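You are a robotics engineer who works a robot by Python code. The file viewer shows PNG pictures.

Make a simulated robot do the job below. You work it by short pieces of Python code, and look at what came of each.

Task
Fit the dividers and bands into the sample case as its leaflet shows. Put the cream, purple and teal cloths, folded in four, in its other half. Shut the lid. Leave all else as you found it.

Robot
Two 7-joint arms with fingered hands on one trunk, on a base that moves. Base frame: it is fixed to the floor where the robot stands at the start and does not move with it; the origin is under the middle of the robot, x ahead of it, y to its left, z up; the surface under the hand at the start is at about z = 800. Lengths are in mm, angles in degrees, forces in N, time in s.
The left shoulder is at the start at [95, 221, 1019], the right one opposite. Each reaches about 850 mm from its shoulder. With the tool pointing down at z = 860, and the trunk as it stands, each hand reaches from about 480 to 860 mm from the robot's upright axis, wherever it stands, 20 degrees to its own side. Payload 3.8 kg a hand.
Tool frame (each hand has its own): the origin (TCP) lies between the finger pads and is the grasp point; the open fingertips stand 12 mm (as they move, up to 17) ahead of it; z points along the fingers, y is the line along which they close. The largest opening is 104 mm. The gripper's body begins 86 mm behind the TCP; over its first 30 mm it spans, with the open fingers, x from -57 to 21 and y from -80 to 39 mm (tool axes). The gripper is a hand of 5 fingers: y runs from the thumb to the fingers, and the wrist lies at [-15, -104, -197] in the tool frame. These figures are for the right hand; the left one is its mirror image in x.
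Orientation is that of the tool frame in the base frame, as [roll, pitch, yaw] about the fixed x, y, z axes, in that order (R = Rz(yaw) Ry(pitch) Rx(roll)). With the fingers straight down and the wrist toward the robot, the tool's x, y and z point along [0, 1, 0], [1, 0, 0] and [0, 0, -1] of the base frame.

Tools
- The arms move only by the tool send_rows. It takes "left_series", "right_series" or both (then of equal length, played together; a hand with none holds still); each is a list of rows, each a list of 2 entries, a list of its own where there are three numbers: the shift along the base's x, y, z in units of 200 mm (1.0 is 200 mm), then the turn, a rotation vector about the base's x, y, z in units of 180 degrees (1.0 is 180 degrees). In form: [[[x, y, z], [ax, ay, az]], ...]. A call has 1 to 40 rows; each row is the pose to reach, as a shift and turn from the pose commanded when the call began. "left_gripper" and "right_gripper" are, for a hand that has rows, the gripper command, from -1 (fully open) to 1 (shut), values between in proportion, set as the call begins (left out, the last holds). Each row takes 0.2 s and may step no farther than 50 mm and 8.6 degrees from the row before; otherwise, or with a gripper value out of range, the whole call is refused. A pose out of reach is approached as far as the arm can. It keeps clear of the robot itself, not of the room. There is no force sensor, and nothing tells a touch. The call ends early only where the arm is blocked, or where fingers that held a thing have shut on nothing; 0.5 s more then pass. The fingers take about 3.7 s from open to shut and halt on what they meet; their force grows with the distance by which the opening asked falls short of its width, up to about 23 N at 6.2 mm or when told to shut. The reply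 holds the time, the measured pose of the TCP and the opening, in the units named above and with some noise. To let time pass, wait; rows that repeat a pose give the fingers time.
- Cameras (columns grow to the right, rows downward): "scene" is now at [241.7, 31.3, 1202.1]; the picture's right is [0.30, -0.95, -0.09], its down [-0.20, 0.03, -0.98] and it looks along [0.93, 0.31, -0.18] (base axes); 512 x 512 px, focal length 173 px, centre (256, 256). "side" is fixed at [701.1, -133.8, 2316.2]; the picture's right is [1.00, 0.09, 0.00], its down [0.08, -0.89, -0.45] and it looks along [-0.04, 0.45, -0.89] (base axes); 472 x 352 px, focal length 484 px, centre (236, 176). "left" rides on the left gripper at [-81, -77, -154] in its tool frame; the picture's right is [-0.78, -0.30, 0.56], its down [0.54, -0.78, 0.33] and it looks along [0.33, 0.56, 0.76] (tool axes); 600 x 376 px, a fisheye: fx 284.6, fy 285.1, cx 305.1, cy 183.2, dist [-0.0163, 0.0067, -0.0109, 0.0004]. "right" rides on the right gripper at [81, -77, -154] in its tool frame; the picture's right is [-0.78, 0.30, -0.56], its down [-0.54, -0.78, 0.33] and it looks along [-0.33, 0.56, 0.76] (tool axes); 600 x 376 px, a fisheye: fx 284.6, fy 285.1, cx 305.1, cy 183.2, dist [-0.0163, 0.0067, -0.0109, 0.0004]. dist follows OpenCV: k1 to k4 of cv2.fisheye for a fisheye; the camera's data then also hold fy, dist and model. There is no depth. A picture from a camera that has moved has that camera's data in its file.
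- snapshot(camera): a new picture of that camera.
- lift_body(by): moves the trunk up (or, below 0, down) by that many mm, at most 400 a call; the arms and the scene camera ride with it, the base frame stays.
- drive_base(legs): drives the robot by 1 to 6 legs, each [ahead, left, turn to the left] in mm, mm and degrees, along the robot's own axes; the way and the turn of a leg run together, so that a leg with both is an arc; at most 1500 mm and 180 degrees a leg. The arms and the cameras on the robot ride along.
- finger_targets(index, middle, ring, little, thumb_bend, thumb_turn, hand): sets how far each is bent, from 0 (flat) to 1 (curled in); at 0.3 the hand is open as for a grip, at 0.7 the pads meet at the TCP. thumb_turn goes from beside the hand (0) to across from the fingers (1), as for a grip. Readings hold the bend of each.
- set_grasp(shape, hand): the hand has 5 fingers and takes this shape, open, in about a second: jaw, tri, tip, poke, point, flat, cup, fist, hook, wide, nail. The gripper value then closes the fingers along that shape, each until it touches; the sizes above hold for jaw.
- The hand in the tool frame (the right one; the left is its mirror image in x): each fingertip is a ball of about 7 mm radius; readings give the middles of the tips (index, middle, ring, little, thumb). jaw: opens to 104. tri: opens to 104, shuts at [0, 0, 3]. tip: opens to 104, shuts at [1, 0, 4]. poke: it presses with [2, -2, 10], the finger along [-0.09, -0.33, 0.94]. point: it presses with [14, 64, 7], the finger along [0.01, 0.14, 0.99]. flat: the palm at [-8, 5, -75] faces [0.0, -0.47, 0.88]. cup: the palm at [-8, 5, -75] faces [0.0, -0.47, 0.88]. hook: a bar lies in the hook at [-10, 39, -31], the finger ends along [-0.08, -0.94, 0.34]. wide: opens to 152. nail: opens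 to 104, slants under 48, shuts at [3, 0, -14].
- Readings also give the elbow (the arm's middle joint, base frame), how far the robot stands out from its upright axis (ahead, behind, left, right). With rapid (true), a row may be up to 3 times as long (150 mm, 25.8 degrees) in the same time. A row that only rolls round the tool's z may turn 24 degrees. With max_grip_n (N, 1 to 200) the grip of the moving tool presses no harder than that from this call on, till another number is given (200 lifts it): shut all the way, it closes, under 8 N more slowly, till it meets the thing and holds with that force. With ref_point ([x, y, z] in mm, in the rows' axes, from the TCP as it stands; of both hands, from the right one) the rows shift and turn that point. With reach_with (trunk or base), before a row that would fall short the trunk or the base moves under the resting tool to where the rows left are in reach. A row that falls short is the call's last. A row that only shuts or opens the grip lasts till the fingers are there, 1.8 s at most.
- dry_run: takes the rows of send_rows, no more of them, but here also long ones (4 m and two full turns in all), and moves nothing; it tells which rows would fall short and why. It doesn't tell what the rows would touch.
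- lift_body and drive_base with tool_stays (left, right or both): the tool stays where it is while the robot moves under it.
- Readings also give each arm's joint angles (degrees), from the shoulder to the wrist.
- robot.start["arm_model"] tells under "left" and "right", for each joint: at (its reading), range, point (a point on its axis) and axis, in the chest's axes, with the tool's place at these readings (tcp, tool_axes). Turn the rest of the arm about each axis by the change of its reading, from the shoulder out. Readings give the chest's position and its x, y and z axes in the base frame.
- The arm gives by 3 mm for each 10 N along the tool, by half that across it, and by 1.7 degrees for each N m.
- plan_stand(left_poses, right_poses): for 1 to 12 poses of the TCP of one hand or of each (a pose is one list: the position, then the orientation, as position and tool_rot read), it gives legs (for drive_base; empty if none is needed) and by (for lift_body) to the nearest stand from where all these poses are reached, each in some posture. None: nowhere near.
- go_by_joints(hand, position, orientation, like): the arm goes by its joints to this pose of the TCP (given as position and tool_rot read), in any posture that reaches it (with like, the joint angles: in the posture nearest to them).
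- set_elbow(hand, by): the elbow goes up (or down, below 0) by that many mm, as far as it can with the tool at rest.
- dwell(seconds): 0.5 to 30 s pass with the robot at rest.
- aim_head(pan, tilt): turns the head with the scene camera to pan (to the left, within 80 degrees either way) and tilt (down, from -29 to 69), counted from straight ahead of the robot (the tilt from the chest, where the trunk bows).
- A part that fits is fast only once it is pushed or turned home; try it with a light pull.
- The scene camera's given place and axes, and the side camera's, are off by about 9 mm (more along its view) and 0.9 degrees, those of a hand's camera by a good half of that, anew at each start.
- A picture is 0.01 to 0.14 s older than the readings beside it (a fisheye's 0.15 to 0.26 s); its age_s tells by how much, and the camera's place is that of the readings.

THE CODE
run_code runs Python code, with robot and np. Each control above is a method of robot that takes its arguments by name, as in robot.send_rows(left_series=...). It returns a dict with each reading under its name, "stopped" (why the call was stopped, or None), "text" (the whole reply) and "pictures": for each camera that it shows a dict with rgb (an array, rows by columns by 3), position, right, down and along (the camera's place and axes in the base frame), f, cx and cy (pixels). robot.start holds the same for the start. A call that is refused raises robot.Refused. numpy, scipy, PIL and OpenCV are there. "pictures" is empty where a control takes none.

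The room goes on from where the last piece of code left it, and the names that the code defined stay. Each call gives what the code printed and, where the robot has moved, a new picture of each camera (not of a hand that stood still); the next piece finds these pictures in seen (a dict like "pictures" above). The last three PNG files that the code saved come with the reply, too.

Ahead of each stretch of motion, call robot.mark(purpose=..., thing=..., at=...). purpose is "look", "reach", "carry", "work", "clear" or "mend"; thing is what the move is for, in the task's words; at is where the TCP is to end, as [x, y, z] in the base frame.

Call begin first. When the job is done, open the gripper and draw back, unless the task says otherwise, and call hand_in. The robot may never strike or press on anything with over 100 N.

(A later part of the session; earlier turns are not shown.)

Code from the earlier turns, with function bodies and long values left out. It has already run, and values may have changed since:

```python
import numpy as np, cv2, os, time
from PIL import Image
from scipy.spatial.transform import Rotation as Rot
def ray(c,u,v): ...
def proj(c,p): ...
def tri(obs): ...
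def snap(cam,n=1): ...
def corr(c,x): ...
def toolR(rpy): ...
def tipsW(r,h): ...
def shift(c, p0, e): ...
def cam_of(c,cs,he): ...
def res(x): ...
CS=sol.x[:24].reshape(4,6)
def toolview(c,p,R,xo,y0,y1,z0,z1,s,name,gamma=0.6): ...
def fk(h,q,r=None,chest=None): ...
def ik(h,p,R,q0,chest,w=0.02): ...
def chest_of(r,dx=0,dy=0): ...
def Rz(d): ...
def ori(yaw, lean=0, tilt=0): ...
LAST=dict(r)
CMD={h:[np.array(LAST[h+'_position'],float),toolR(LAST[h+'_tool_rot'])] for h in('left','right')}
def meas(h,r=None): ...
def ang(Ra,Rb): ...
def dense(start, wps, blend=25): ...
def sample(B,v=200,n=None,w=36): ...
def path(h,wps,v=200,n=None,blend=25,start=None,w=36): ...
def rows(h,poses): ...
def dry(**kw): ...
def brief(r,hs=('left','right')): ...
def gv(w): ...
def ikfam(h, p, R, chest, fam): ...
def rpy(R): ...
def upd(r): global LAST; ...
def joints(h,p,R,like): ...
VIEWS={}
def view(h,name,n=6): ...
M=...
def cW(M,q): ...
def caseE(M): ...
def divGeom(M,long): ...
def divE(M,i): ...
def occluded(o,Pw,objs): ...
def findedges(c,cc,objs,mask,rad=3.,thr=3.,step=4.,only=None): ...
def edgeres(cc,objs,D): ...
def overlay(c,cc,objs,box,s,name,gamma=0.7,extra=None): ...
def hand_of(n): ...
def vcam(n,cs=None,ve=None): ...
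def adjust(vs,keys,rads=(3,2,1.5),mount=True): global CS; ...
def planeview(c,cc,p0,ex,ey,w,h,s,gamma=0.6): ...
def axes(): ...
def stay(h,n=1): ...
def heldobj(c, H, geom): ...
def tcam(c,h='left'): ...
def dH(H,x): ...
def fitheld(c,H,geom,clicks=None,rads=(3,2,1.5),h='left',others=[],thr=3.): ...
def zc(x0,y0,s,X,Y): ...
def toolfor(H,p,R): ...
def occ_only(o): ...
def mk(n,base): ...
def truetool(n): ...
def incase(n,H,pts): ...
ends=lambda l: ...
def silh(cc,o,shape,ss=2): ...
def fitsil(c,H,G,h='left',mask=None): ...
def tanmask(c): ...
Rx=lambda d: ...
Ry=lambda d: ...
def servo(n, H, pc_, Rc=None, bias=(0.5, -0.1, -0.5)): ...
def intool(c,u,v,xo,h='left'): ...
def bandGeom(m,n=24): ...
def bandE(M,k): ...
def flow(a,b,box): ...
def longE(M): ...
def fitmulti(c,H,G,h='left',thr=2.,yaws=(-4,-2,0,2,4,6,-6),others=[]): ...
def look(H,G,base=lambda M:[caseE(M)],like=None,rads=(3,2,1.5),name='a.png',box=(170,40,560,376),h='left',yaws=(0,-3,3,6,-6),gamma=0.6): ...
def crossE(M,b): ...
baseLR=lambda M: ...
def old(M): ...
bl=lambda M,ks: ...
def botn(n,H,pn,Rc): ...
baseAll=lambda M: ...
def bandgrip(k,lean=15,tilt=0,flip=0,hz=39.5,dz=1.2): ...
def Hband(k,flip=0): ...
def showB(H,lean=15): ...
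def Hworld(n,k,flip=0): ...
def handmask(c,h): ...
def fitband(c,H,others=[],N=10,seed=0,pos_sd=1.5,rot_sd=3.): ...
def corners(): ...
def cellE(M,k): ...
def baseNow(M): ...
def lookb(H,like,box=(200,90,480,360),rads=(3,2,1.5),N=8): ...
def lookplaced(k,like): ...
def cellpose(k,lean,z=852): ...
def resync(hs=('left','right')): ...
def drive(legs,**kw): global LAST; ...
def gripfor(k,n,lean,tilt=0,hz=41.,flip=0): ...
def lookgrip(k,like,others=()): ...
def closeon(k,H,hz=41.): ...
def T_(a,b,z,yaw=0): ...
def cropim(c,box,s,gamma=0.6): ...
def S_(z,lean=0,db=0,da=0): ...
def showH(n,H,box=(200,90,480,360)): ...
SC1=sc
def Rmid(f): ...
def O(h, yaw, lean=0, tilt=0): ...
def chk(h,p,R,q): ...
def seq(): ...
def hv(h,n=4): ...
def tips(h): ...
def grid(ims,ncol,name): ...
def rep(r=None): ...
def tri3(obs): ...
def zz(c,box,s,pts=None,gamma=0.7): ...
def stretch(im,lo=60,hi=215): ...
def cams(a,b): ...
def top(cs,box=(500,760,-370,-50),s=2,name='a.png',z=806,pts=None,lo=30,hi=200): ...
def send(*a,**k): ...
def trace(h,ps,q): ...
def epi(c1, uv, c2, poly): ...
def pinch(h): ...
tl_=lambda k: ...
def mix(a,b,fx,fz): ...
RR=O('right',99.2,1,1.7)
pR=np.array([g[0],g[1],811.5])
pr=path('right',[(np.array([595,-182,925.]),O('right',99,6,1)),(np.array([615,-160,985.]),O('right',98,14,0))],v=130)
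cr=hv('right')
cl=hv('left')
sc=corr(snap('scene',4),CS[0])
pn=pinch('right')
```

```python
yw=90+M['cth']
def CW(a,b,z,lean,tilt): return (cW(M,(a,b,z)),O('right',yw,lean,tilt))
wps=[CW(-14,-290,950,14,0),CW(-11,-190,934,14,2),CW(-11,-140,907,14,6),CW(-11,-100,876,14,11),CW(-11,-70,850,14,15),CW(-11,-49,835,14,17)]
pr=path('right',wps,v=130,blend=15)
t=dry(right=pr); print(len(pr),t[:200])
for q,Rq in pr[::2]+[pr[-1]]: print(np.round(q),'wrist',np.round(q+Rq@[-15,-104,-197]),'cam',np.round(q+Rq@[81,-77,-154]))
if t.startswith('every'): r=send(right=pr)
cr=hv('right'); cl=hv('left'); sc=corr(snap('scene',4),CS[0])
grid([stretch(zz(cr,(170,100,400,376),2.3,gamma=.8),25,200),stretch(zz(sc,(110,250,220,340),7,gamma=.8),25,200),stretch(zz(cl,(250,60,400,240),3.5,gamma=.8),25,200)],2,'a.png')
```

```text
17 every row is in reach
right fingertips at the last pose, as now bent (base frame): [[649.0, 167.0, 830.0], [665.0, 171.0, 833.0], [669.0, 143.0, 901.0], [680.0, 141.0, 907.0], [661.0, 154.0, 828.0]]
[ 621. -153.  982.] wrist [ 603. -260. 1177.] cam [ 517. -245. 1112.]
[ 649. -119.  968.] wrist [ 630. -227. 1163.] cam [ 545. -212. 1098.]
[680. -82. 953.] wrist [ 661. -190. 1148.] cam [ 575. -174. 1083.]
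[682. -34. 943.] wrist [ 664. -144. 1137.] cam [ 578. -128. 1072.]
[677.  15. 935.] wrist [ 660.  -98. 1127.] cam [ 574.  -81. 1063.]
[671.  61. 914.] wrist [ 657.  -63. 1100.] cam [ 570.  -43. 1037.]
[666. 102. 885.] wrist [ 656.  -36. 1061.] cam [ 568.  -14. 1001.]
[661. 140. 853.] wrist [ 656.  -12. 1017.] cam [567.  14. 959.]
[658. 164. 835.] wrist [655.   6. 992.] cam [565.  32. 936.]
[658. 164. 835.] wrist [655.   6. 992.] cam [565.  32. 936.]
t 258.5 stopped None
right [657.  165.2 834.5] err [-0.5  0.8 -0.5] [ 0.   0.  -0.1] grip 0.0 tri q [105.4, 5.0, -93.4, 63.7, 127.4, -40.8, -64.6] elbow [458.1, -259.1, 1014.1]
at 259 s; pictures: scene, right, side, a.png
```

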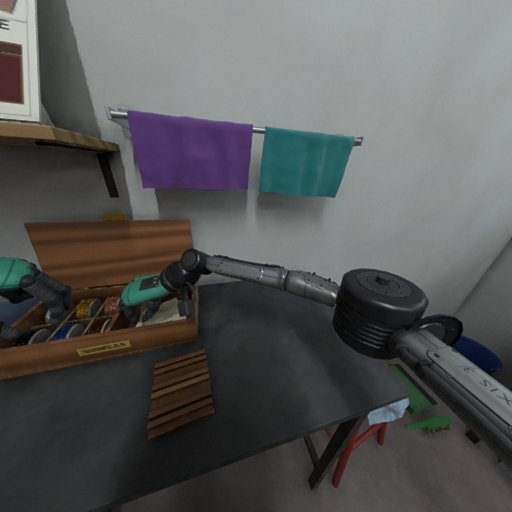

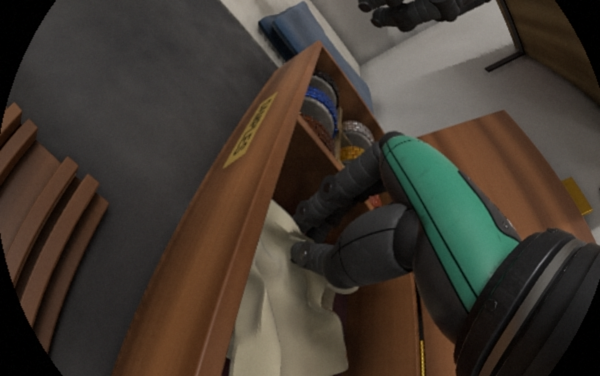

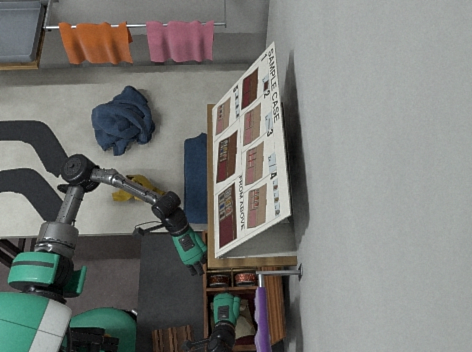

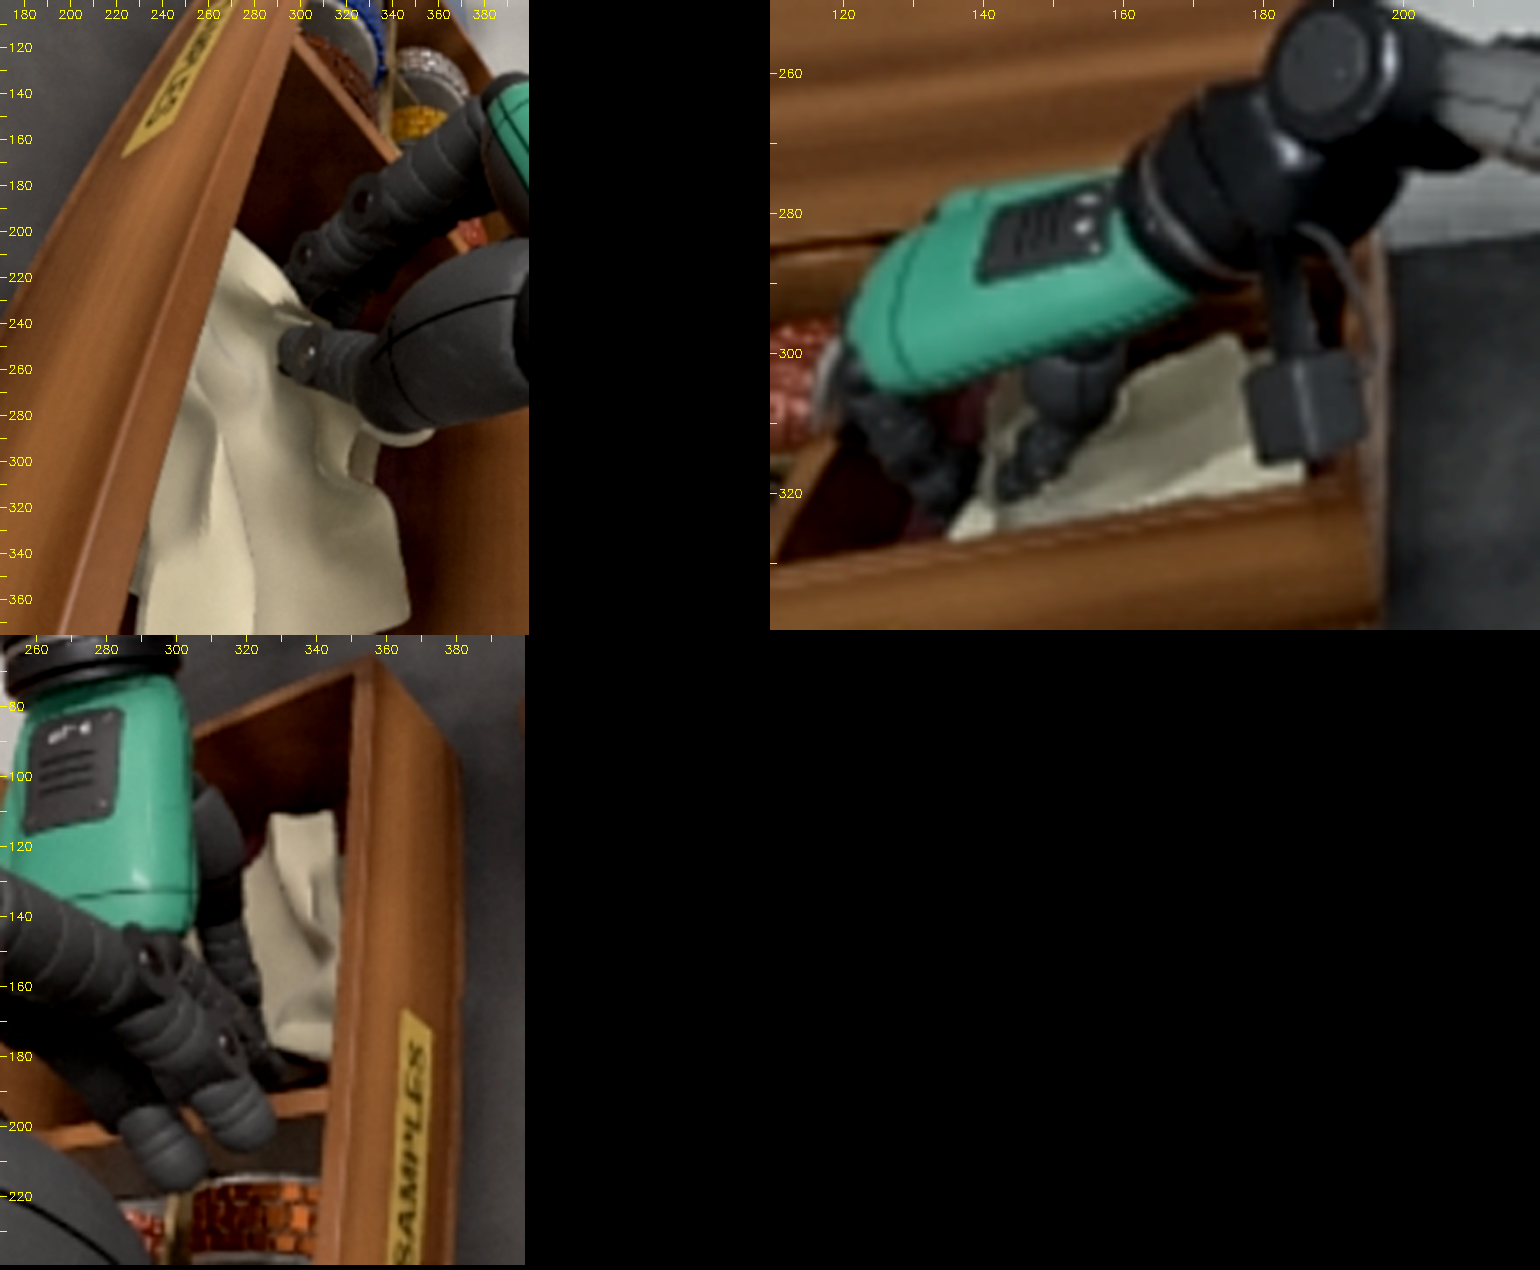

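```python
p,R=CMD['right']
robot.mark(purpose='clear',thing='cream cloth',at=list(map(float,p+[-20,-60,95])))
r=upd(robot.finger_targets(thumb_bend=0.52,hand='right')); print(r['right_fingertips'])
pr=path('right',[(p+[0,-2,14],R),(p+[0,-12,55],R),(p+[-12,-70,95],O('right',80,10,18))],v=130,blend=15)
r=send(right=pr)
cr=hv('right'); cl=hv('left'); sc=corr(snap('scene',4),CS[0]); sd=corr(snap('side',6),CS[3])
def caseview(cs,z=816,s=3.2,name='a.png',lo=10,hi=200):
    ims=[]
    A,B=np.meshgrid(95-(np.arange(int(190*s))+.5)/s,5-(np.arange(int(195*s))+.5)/s,indexing='ij')
    P=np.stack([A,B,np.full_like(A,z)],-1)@Rz(M['cth']).T+[M['cx'],M['cy'],0]
    for c_ in cs:
        uv=proj(c_,P).astype(np.float32); im=stretch(((cv2.remap(c_['rgb'],uv[...,0],uv[...,1],cv2.INTER_CUBIC)/255.)**.85*255).astype(np.uint8),lo,hi).copy()
        cv2.rectangle(im,(int(17*s),int(15.25*s)),(int(176.7*s),int(174.75*s)),(0,255,0),1)
        for a in(-50,0,50):
            for b in(-50,-100,-150): cv2.circle(im,(int((5-b)*s),int((95-a)*s)),2,(0,255,255),-1)
        ims.append(im)
    grid(ims,2,name)
caseview((cl,cr,sc,sd))
```

```text
[[7.7, -5.9, 1.1], [-8.7, -4.0, 0.1], [-25.3, -4.1, -65.9], [-36.7, -6.4, -69.4], [-3.0, -28.8, 4.3]]
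t 261.6 stopped None
right [645.2  94.9 929.4] err [-0.3  0.5 -0.6] [ 0.1  0.2 -0.2] grip 13.8 fingers q [126.1, 21.3, -104.0, 88.1, 123.9, -29.7, -31.1] elbow [433.9, -342.0, 1110.0]
at 262 s; pictures: scene, right, side, a.png
```

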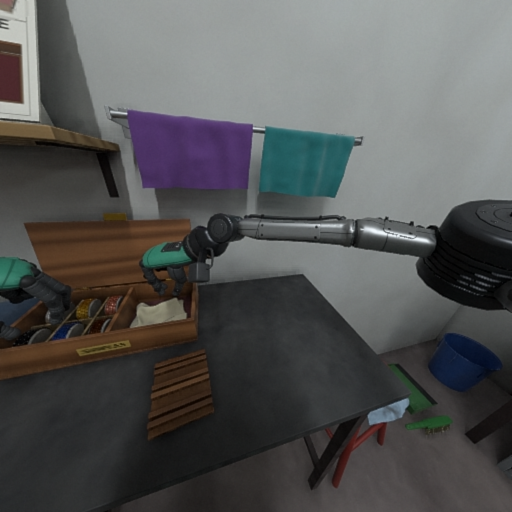

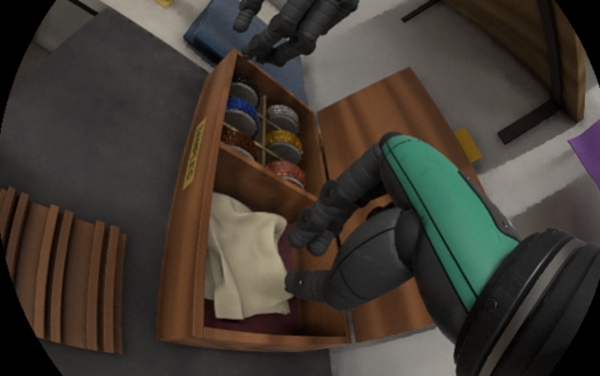

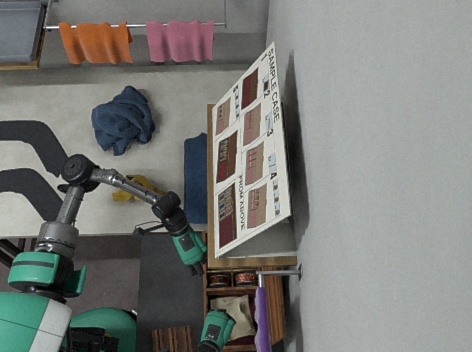

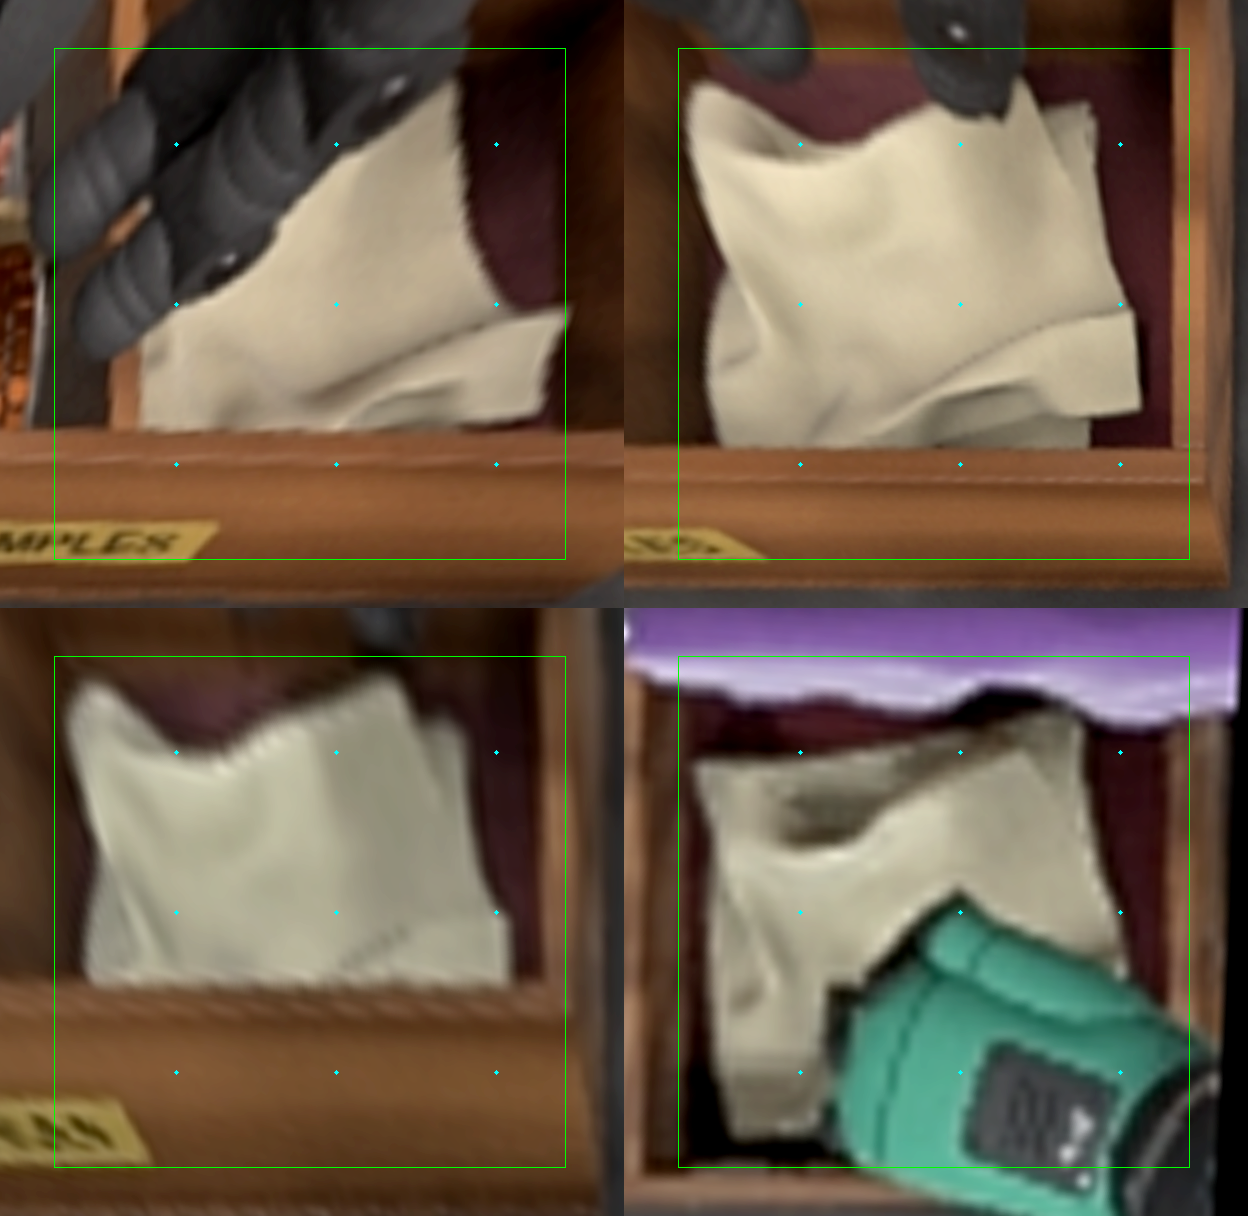

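```python
grid([zz(SC1,(80,165,110,195),10),zz(SC1,(195,170,235,200),10),zz(SC1,(290,180,320,210),10),zz(sc,(128,172,158,202),10),zz(sc,(233,172,273,202),10),zz(sc,(320,180,350,210),10)],3,'a.png')
ims=[]
for nn in ['L60','L63','L65']:
    ims.append(zz(VIEWS[nn],(0,0,200,140),3,gamma=.7))
ims.append(zz(cl,(0,0,200,140),3,gamma=.7))
grid(ims,2,'b.png')
```

```text
at 262 s; pictures: a.png, b.png
```

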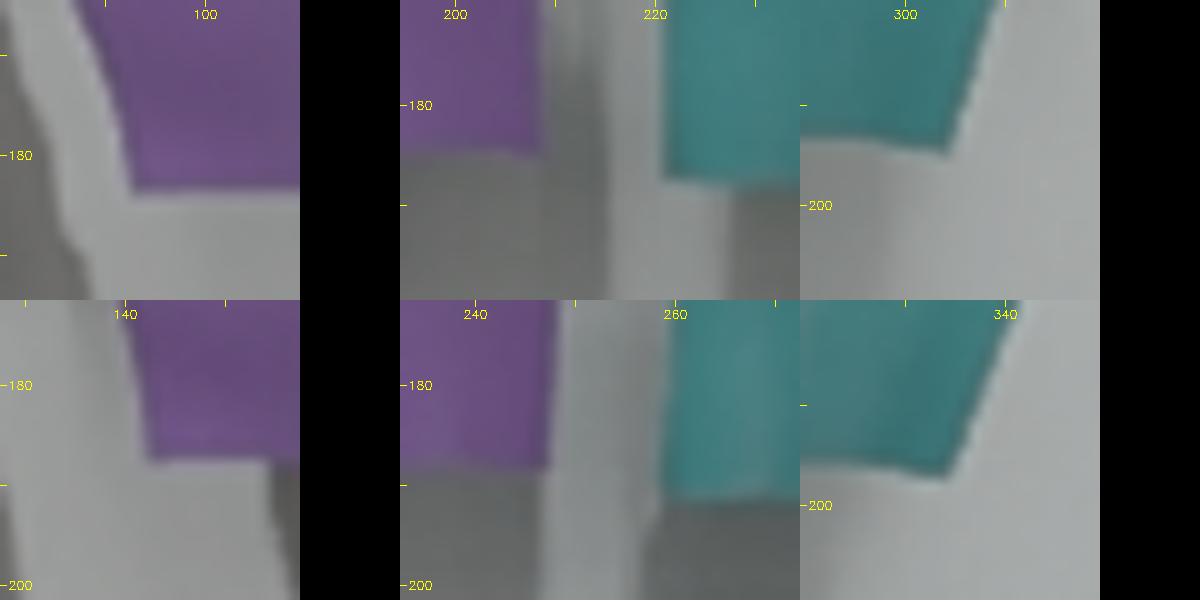

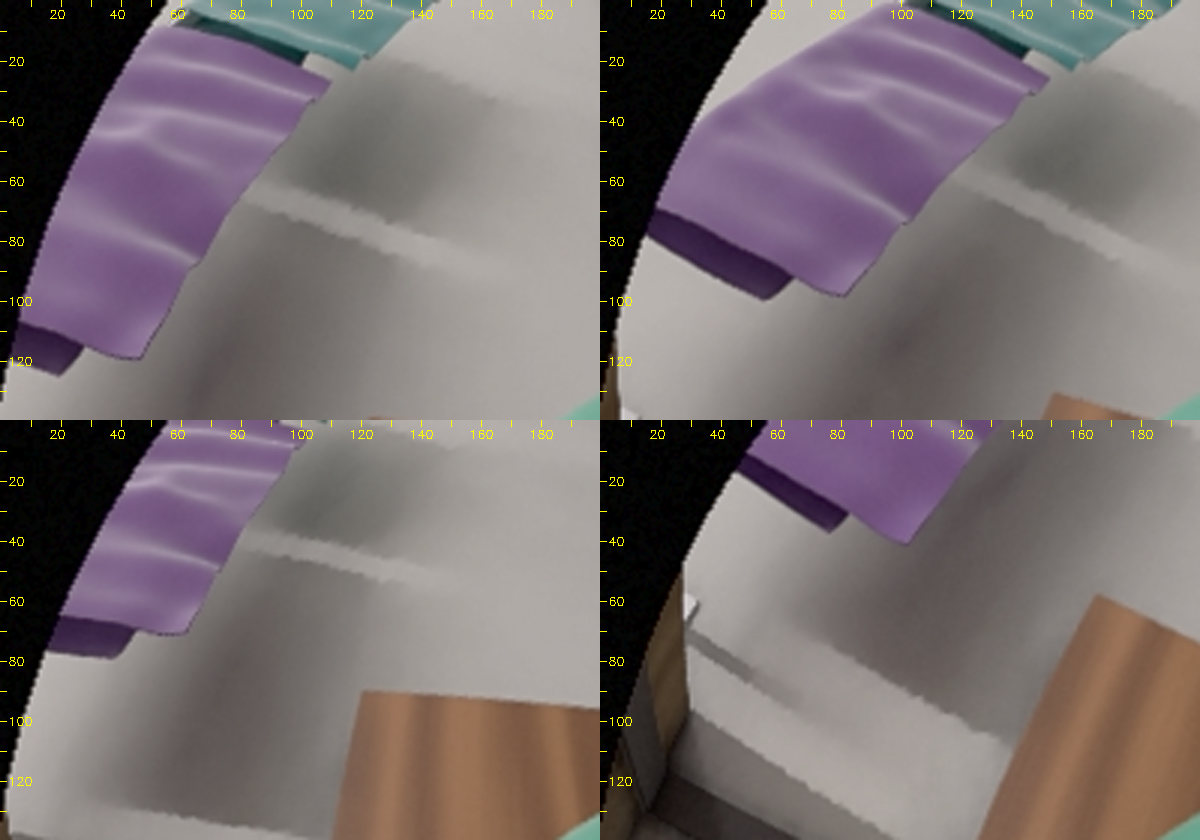

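```python
sc=corr(snap('scene',6),CS[0]); sd=corr(snap('side',6),CS[3]); cl=hv('left'); cr=hv('right')
grid([sc['rgb'],sd['rgb'],cl['rgb'],cr['rgb']],2,'a.png')
Image.fromarray(zz(sc,(110,100,370,230),4)).save('b.png')
obs={'pBL':[(SC1,92.6,183.7),(sc,142.2,187.6),(vcam(60),46.5,119),(vcam(63),81,98),(vcam(65),62,71),(cl,102,41)],
'pBR':[(SC1,208.6,185.2),(sc,247.3,188.3),(vcam(60),110,27),(vcam(63),149,25.5)],
'tBL':[(SC1,220.8,187.5),(sc,258.7,191.3),(vcam(60),118,23),(vcam(63),157,23.5)],
'tBR':[(SC1,304.3,195),(sc,334.3,197.3)]}
for k,o in obs.items(): print(k,*tri3(o))
print(sc['position'],SC1['position'])
```

```text
Traceback (most recent call last):
  File "code172", line 4, in <module>
    obs={'pBL':[(SC1,92.6,183.7),(sc,142.2,187.6),(vcam(60),46.5,119),(vcam(63),81,98),(vcam(65),62,71),(cl,102,41)],
                                                   ~~~~^^^^
  File "code16", line 98, in vcam
    c=VIEWS[n]; g=2 if n[0]=='L' else 1
      ~~~~~^^^
KeyError: 60
at 262 s; pictures: a.png, b.png
```

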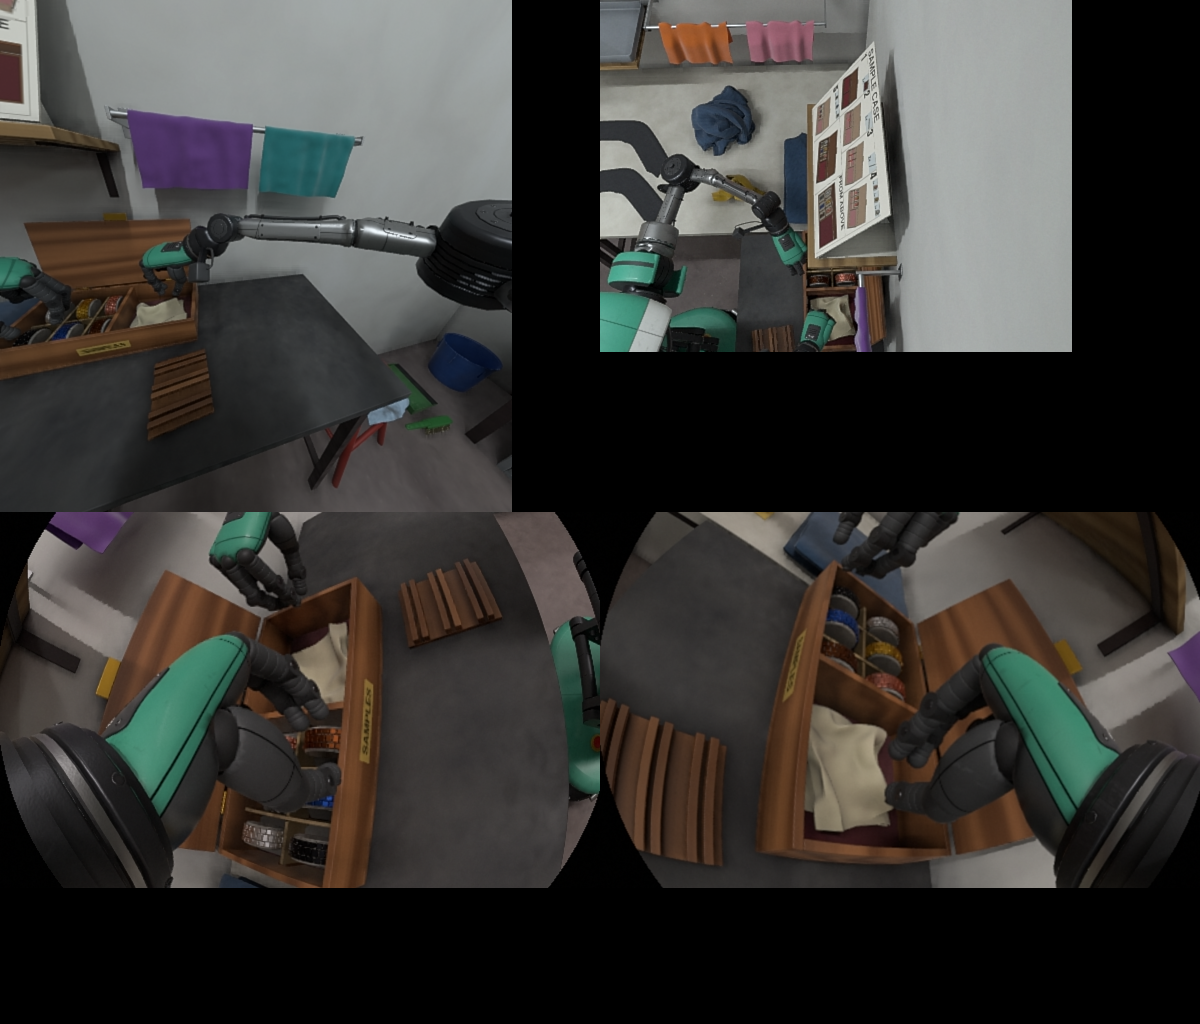

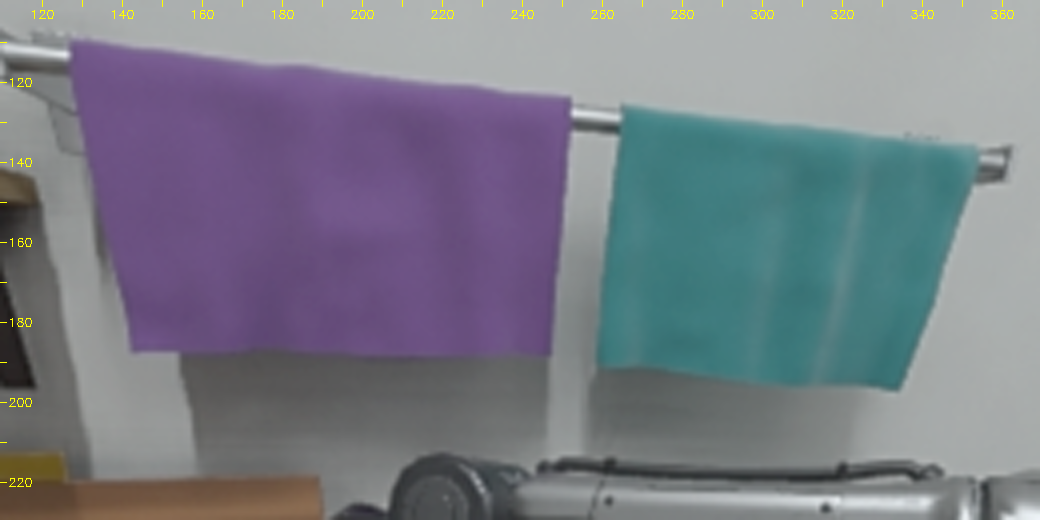

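```python
print(list(VIEWS.keys())[-40:])
V=lambda n: vcam('L%d'%n)
obs={'pBL':[(SC1,92.6,183.7),(sc,142.2,187.6),(V(60),46.5,119),(V(63),81,98),(V(65),62,71),(cl,102,41)],
'pBR':[(SC1,208.6,185.2),(sc,247.3,188.3),(V(60),110,27),(V(63),149,25.5)],
'tBL':[(SC1,220.8,187.5),(sc,258.7,191.3),(V(60),118,23),(V(63),157,23.5)],
'tBR':[(SC1,304.3,195),(sc,334.3,197.3)]}
for k,o in obs.items(): print(k,*tri3(o))
print(sc['position'],SC1['position'])
grid([zz(cl,(30,0,160,70),5),zz(cr,(530,110,600,200),5),zz(sd,(230,250,310,352),6)],2,'a.png')
```

```text
['L41', 'L42', 'L43', 'L44', 'L45', 'L46', 'L47', 'L48', 'L49', 'L50', 'L51', 'L52', 'L53', 'L54', 'L55', 'L56', 'L57', 'L58', 'L59', 'L60', 'L61', 'L62', 'L63', 'L64', 'L65', 'L66', 'L67', 'L68', 'L65b', 'L66b', 'L67b', 'L68b', 'L69', 'L70', 'L71', 'L72', 'L73', 'L74', 'tmpleft', 'tmpright']
pBL [ 727.1  120.  1134.8] [0.6, 0.5, 0.3, 0.4, 1.4, 1.6]
pBR [ 754.  -108.1 1136.7] [0.2, 0.1, 0.3, 0.4]
tBL [ 760.  -137.  1130.7] [0.4, 0.4, 0.3, 0.3]
tBR [ 786.6 -364.5 1116.9] [0.2, 0.2]
[ 300.9  -62.6 1179.3] [ 301.6 -155.5 1176.2]
at 262 s; pictures: a.png
```

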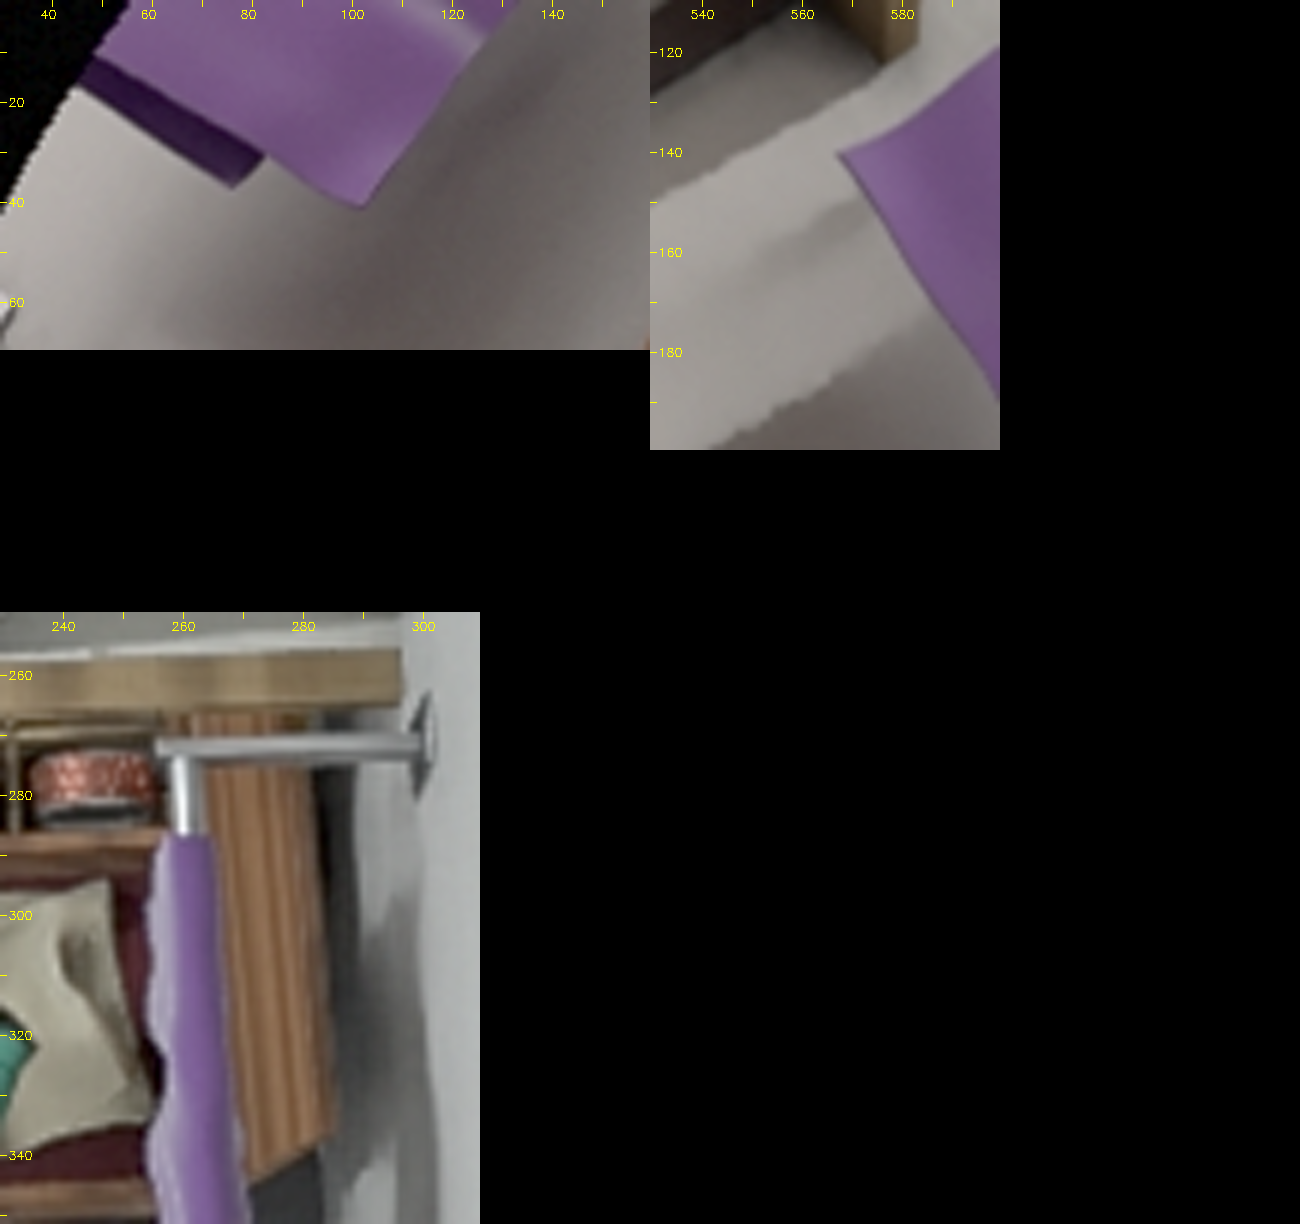

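```python
pBL,e=tri3(obs['pBL']+[(cr,567,140.5)]); print(pBL,e)
pBR=tri3(obs['pBR'])[0]
bb,e=tri3([(cl,76.5,37),(sd,264,286)]); print('back flap',bb,e)
def railposes(BL,BR,inset=14,up=17,bias=7,tilt=122,ln=-12,dy=(-4,4)):
    u=BL-BR; u[2]=0; u/=np.linalg.norm(u); nrm=np.array([u[1],-u[0],0]); yaw=np.degrees(np.arctan2(nrm[1],nrm[0]))
    L=(BL-inset*u+[0,0,up]+bias*nrm,O('left',yaw+dy[0],ln,tilt)); R=(BR+inset*u+[0,0,up]+bias*nrm,O('right',yaw+dy[1],ln,tilt))
    return L,R,nrm,u,yaw
for tilt in (120,130,140):
    L,R,nrm,u,yaw=railposes(pBL.copy(),pBR.copy(),tilt=tilt)
    print(tilt,L[0],R[0],yaw,cams(L,R)); print(L[1].round(2)); 
    preL=(L[0]-45*nrm-[0,0,22],L[1]); preR=(R[0]-45*nrm-[0,0,22],R[1])
    wl=[(np.array([555,225,1000.]),O('left',-38,-3,22)),(np.array([600,160,1070.]),O('left',-12,-10,72)),preL]
    wr=[(np.array([640,10,990.]),O('right',58,4,32)),(np.array([660,-80,1070.]),O('right',28,-8,76)),preR]
    pl=path('left',wl,n=20); pr=path('right',wr,n=20)
    print(dry(left=pl+[L],right=pr+[R])[:600]); print(min(cams(a,b) for a,b in zip(pl,pr)))
```

```text
[ 727.9  119.5 1134.7] [0.6, 0.7, 0.5, 0.7, 1.1, 1.7, 2.7]
back flap [ 742.1  134.4 1172.6] [10.2, 4.8]
120 [ 736.5  106.4 1151.7] [ 759.4  -93.4 1153.7] 6.540930613636339 3.8652227277955404
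[[-0.  -0.5  0.9]
 [ 1.   0.2  0.1]
 [-0.2  0.8  0.5]]
left hand would fall short: row 9, 10, 11, 12, 13, 14, 15, 16, 17, 18, 19 (row 9: joint 4 at its end (1 is at the shoulder); short by 3.0 mm and 2.0 degrees; the last pose is in reach with the trunk moved by -100.0 mm; with reach_with the robot looks for a place from which the rows are in reach)
left fingertips at the last pose, as now bent (base frame): [[729.0, 102.0, 1174.0], [728.0, 119.0, 1171.0], [691.0, 122.0, 1114.0], [685.0, 132.0, 1107.0], [750.0, 103.0, 1134.0]]
right fingertips at the last pose, as now bent (base frame): [[761.0, -85.0, 1151.0], [762.0, -101.0, 1148.0], [708.0, -12
3.865222727709247
130 [ 736.5  106.4 1151.7] [ 759.4  -93.4 1153.7] 6.540930613636339 13.087040517844526
[[-0.  -0.7  0.8]
 [ 1.   0.1  0.2]
 [-0.2  0.8  0.6]]
left hand would fall short: row 9, 10, 11, 12, 13, 14, 15, 16, 17, 18, 19 (row 9: joint 4 at its end (1 is at the shoulder); short by 10.0 mm and 6.0 degrees; the last pose is in reach with the trunk moved by 50.0 mm; with reach_with the robot looks for a place from which the rows are in reach)
left fingertips at the last pose, as now bent (base frame): [[725.0, 102.0, 1173.0], [724.0, 119.0, 1169.0], [698.0, 120.0, 1107.0], [692.0, 131.0, 1099.0], [753.0, 104.0, 1137.0]]
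right fingertips at the last pose, as now bent (base frame): [[762.0, -85.0, 1151.0], [763.0, -101.0, 1149.0], [715.0, -116
4.408708672543421
140 [ 736.5  106.4 1151.7] [ 759.4  -93.4 1153.7] 6.540930613636339 20.940245331999062
[[-0.  -0.8  0.6]
 [ 1.   0.1  0.2]
 [-0.2  0.6  0.8]]
left hand would fall short: row 8, 9, 10, 11, 12, 13, 14, 15, 16 (row 8: joint 4 at its end (1 is at the shoulder); short by 3.0 mm and 2.0 degrees; the last pose is in reach with the trunk moved by 50.0 mm; with reach_with the robot looks for a place from which the rows are in reach)
left fingertips at the last pose, as now bent (base frame): [[722.0, 101.0, 1170.0], [721.0, 118.0, 1167.0], [705.0, 120.0, 1101.0], [701.0, 130.0, 1093.0], [756.0, 104.0, 1140.0]]
right fingertips at the last pose, as now bent (base frame): [[763.0, -85.0, 1152.0], [763.0, -101.0, 1149.0], [723.0, -113.0, 1096.0
7.719642978074952
at 262 s; pictures: scene, side
```

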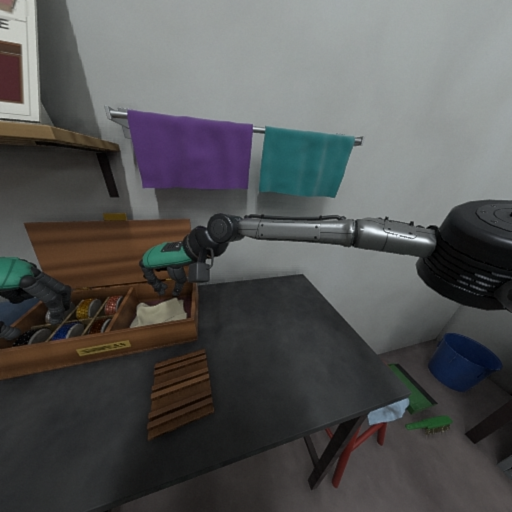

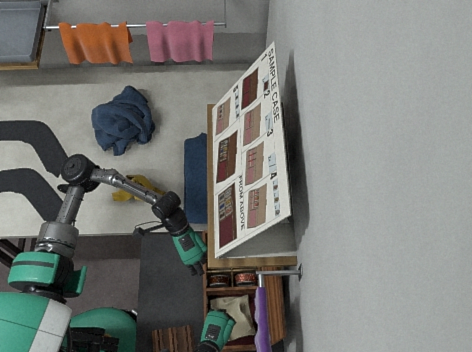

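```python
def OT(h,yaw,toe,tilt): return O(h,yaw,0,tilt)@Rot.from_euler('y',-toe if h=='left' else toe,degrees=True).as_matrix()
def wr_(h,P): return P[0]+P[1]@[15 if h=='left' else -15,-104,-197]
def railposes(BL,BR,inset=14,up=17,bias=7,tilt=125,toe=(16,14)):
    u=BL-BR; u[2]=0; u/=np.linalg.norm(u); nrm=np.array([u[1],-u[0],0]); yaw=np.degrees(np.arctan2(nrm[1],nrm[0]))
    L=(BL-inset*u+[0,0,up]+bias*nrm,OT('left',yaw,toe[0],tilt)); R=(BR+inset*u+[0,0,up]+bias*nrm,OT('right',yaw,toe[1],tilt))
    return L,R,nrm,u,yaw
L,R,nrm,u,yaw=railposes(pBL.copy(),pBR.copy())
print(L[0],R[0],cams(L,R),wr_('left',L),wr_('right',R))
ch=chest_of(LAST); print(ch[0],fk('left',LAST['left_joint angles'],chest=ch)[2].round(),fk('right',LAST['right_joint angles'],chest=ch)[2].round())
preL=(L[0]-38*nrm-[0,0,26],L[1]); preR=(R[0]-38*nrm-[0,0,26],R[1])
wl=[(np.array([615,205,975.]),O('left',-45,-3,24)),(np.array([675,140,1020.]),O('left',-28,-4,66)),(np.array([700,110,1075.]),OT('left',-2,18,100)),preL]
wr=[(np.array([665,10,975.]),O('right',62,4,34)),(np.array([700,-70,1030.]),O('right',36,-2,72)),(np.array([720,-95,1085.]),OT('right',10,16,104)),preR]
pl=path('left',wl,n=22); pr=path('right',wr,n=22)
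print(dry(left=pl+[L],right=pr+[R])[:700]); 
ql=np.array(LAST['left_joint angles'],float); qr=np.array(LAST['right_joint angles'],float)
for a,b in list(zip(pl+[L],pr+[R]))[::2]:
    ql=chk('left',*a,ql); qr=chk('right',*b,qr); print('   cams',round(cams(a,b)),'tcp',round(np.linalg.norm(a[0]-b[0])))
```

```text
[ 736.5  106.4 1151.7] [ 759.4  -93.4 1153.7] 124.3942253058186 [637.1 164.2 960.3] [ 673.1 -165.9  960.9]
[ 127.1  -40.8 1035.4] [[ 165.  111. 1024.]
 [ 165.  180. 1024.]
 [ 164.  268. 1023.]
 [ 188.  473. 1031.]
 [ 288.  451. 1069.]
 [ 473.  348. 1138.]
 [ 497.  320. 1097.]] [[ 165. -193. 1024.]
 [ 165. -262. 1024.]
 [ 242. -294. 1051.]
 [ 434. -342. 1109.]
 [ 506. -260. 1108.]
 [ 605.  -61. 1085.]
 [ 618.  -18. 1054.]]
every row is in reach
left fingertips at the last pose, as now bent (base frame): [[726.0, 96.0, 1171.0], [728.0, 113.0, 1174.0], [698.0, 141.0, 1120.0], [694.0, 154.0, 1117.0], [751.0, 107.0, 1135.0]]
right fingertips at the last pose, as now bent (base frame): [[761.0, -86.0, 1148.0], [764.0, -101.0, 1152.0], [719.0, -138.0, 1117.0], [720.0, -151.0, 1115.0], [781.0, -94.0, 1130.0]]
left [553. 245. 953.] [126.  91. -89. 118. 115. -66. -28.] err 0.0 elbow [ 191.  472. 1033.] wrist [ 478.  349. 1136.] cam [ 423.  268. 1089.]
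right [648.  86. 935.] [119.  25. -95.  90. 112. -33. -25.] err 0.0 elbow [ 436. -358. 1081.] wrist [ 603.  -74. 1085.] cam [ 524.  -16. 1038.]
   cams 306 tcp 186
left [588. 222. 966.] [120.  88. -86. 115. 118. -55. -25.] err 0.0 elbow [ 202.  471. 1034.] wrist [ 494.  349. 1124.] cam [ 448.  257. 1090.]
right [657.  46. 956.] [116.  35. -91.  98. 103. -28. -14.] err 0.0 elbow [ 418. -405. 1063.] wrist [ 591. -126. 1084.] cam [ 521.  -52. 1046.]
   cams 320 tcp 189
left [621. 199. 979.] [114.  88. -84. 116. 118. -40. -21.] err 0.0 elbow [ 207.  471. 1033.] wrist [ 501.  341. 1104.] cam [ 466.  240. 1083.]
right [667.   6. 978.] [113.  44. -88. 105.  90. -21.   1.] err 0.0 elbow [ 393. -445. 1048.] wrist [ 575. -172. 1077.] cam [ 516.  -84. 1051.]
   cams 329 tcp 198
left [637. 181. 992.] [110.  90. -84. 121. 112. -22. -16.] err 0.0 elbow [ 197.  472. 1029.] wrist [ 487.  323. 1076.] cam [ 465.  218. 1064.]
right [676. -15. 992.] [ 97.  49. -73. 111.  61. -19.  22.] err 0.0 elbow [ 376. -463.  995.] wrist [ 557. -194. 1054.] cam [ 510.  -97. 1037.]
   cams 319 tcp 200
left [ 654.  163. 1004.] [101.  89. -80. 126.  60.  -6.  34.] err 0.0 elbow [ 202.  471. 1025.] wrist [ 481.  298. 1045.] cam [ 470.  190. 1043.]
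right [ 685.  -36. 1007.] [ 75.  47. -53. 116.  37. -20.  34.] err 0.0 elbow [ 358. -459.  925.] wrist [ 542. -207. 1029.] cam [ 508. -104. 1024.]
   cams 297 tcp 202
left [ 671.  145. 1017.] [ 31.  63.  -7. 127.  30. -15.  44.] err 0.0 elbow [226. 439. 899.] wrist [ 483.  266. 1012.] cam [ 481.  158. 1023.]
right [ 695.  -58. 1022.] [ 57.  39. -36. 118.  20. -20.  37.] err 0.0 elbow [ 337. -431.  857.] wrist [ 533. -211. 1005.] cam [ 511. -105. 1013.]
   cams 265 tcp 204
left [ 682.  132. 1035.] [ 30.  44.  -6. 126.  16. -13.  37.] err 0.0 elbow [242. 380. 823.] wrist [493. 240. 984.] cam [ 494.  133. 1002.]
right [ 703.  -74. 1039.] [ 47.  28. -27. 117.   8. -14.  34.] err 0.0 elbow [ 318. -386.  807.] wrist [ 534. -208.  981.] cam [ 519. -102.  999.]
   cams 236 tcp 207
left [ 691.  121. 1055.] [ 31.  29.  -7. 122.   7.  -3.  29.] err 0.0 elbow [256. 320. 782.] wrist [512. 216. 961.] cam [515. 110. 984.]
right [ 710.  -83. 1059.] [ 42.  18. -22. 113.   1.  -2.  28.] err 0.0 elbow [ 310. -342.  782.] wrist [ 548. -202.  961.] cam [536. -96. 984.]
   cams 207 tcp 205
left [ 699.  111. 1076.] [ 33.  18.  -7. 115.   2.  10.  21.] err 0.0 elbow [272. 264. 764.] wrist [540. 191. 941.] cam [543.  86. 970.]
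right [ 718.  -92. 1079.] [ 42.   9. -18. 106.  -2.  11.  20.] err 0.0 elbow [ 311. -301.  772.] wrist [ 571. -193.  943.] cam [560. -88. 972.]
   cams 175 tcp 204
left [ 699.  106. 1099.] [ 37.  11.  -8. 109.   0.  22.  12.] err 0.0 elbow [290. 231. 763.] wrist [565. 175. 934.] cam [571.  70. 964.]
right [ 721.  -96. 1101.] [ 45.   5. -17.  98.   1.  26.  11.] err 0.0 elbow [ 325. -280.  779.] wrist [ 599. -182.  935.] cam [588. -78. 966.]
   cams 150 tcp 203
left [ 699.  103. 1121.] [ 41.   8.  -9. 102.   1.  34.   3.] err 0.0 elbow [311. 216. 772.] wrist [593. 162. 933.] cam [601.  58. 964.]
right [ 721.  -97. 1123.] [ 50.   4. -19.  90.   6.  39.   2.] err 0.0 elbow [ 348. -275.  795.] wrist [ 628. -172.  934.] cam [616. -69. 967.]
   cams 129 tcp 202
left [ 736.  106. 1152.] [ 52.   9. -10.  91.   4.  37.   1.] err 0.0 elbow [353. 218. 802.] wrist [637. 164. 960.] cam [646.  60. 991.]
right [ 759.  -93. 1154.] [ 62.   5. -22.  77.  12.  44.  -1.] err 0.0 elbow [ 389. -274.  835.] wrist [ 673. -166.  960.] cam [661. -63. 994.]
   cams 124 tcp 201
at 262 s; pictures: scene, side
```

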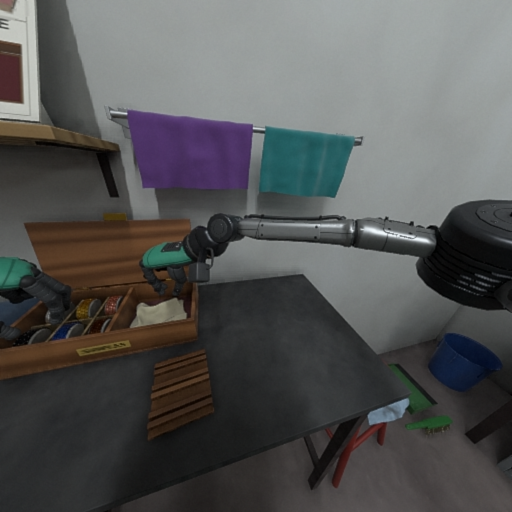

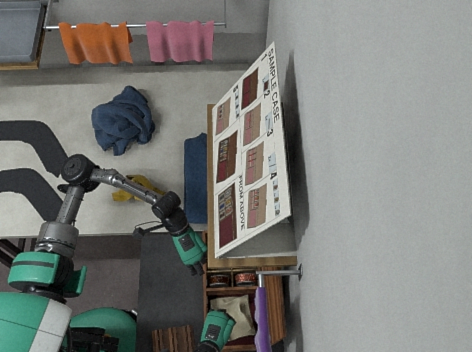

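```python
a={'left_series':rows('left',pl+[L]),'right_series':rows('right',pr+[R])}
r=robot.dry_run(**a); print(r['text']); print([k for k in r.keys()])
print(LAST['trunk travel left (down, up)'])
```

```text
every row is in reach
left fingertips at the last pose, as now bent (base frame): [[726.0, 96.0, 1171.0], [728.0, 113.0, 1174.0], [698.0, 141.0, 1120.0], [694.0, 154.0, 1117.0], [751.0, 107.0, 1135.0]]
right fingertips at the last pose, as now bent (base frame): [[761.0, -86.0, 1148.0], [764.0, -101.0, 1152.0], [719.0, -138.0, 1117.0], [720.0, -151.0, 1115.0], [781.0, -94.0, 1130.0]]
['stopped', 'text', 'every row is in reach', 'left fingertips at the last pose, as now bent (base frame)', 'right fingertips at the last pose, as now bent (base frame)', 'pictures']
[-118.0, 338.0]
at 262 s; pictures: scene, side
```

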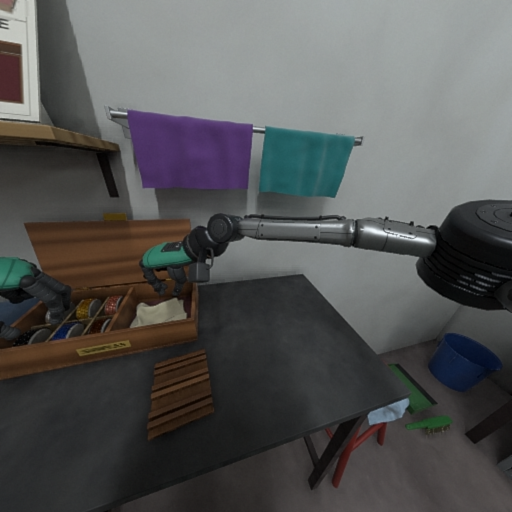

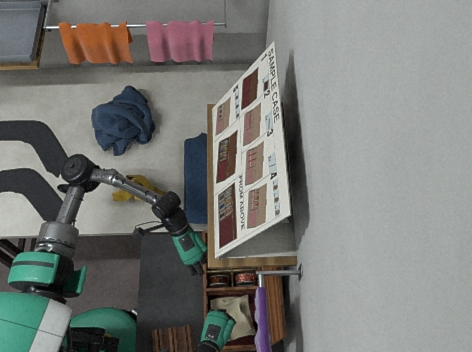

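```python
L,R,nrm,u,yaw=railposes(pBL.copy(),pBR.copy(),tilt=122)
preL=(L[0]-42*nrm-[0,0,12],L[1]); preR=(R[0]-42*nrm-[0,0,12],R[1])
wl=[(np.array([615,205,980.]),O('left',-45,-3,24)),(np.array([672,140,1035.]),O('left',-28,-4,64)),(np.array([690,110,1095.]),OT('left',-2,18,92))]
wr=[(np.array([665,10,980.]),O('right',62,4,34)),(np.array([698,-70,1040.]),O('right',36,-2,68)),(np.array([714,-95,1098.]),OT('right',10,16,94))]
pl=path('left',wl,n=17); pr=path('right',wr,n=17)
t=dry(left=pl,right=pr); print(t[:60],wr_('left',pl[-1]),wr_('right',pr[-1]),wr_('left',preL))
assert t.startswith('every')
robot.mark(purpose='reach',thing='purple cloth',at=[float(x) for x in L[0]])
send(left=pl,right=pr,lg=gv(62),rg=gv(62),max_grip_n=10); rep()
print(LAST['left_elbow'],LAST['right_elbow'],LAST['left_joint angles'],LAST['right_joint angles'])
```

```text
every row is in reach
left fingertips at the last pose, as n [513.7 191.3 984.7] [ 551.1 -193.5  981.3] [585.6 158.3 953.4]
t 265.8 stopped None
left [ 689.3  109.7 1095.2] err [-0.7 -0.3  0.2] [-0.1 -0.2 -0.1] grip 61.0 tri q [95.8, 68.4, -84.9, 122.8, -63.0, -51.8, 134.1] elbow [299.1, 440.9, 999.9]
right [ 713.4  -94.7 1097.6] err [-0.6  0.3 -0.4] [-0.1 -0.   0.1] grip 60.6 tri q [126.3, 46.2, -119.2, 112.8, 124.7, 67.8, -37.4] elbow [378.1, -454.9, 1082.9]
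left 61.0 [[-8.4, 37.3, 4.7], [8.9, 38.2, 3.4], [0.1, -38.3, 3.1]] [0.46, 0.46, 0.95, 0.96, 0.47, 1.0] z [1132.6 1133.6 1057. ]
right 60.6 [[9.5, 38.0, 4.0], [-8.4, 37.5, 4.3], [-0.1, -39.3, 3.1]] [0.46, 0.46, 0.95, 0.96, 0.47, 1.0] z [1135.6 1135.5 1058.6]
[299.1, 440.9, 999.9] [378.1, -454.9, 1082.9] [95.8, 68.4, -84.9, 122.8, -63.0, -51.8, 134.1] [126.3, 46.2, -119.2, 112.8, 124.7, 67.8, -37.4]
at 266 s; pictures: scene, right, left, side
```

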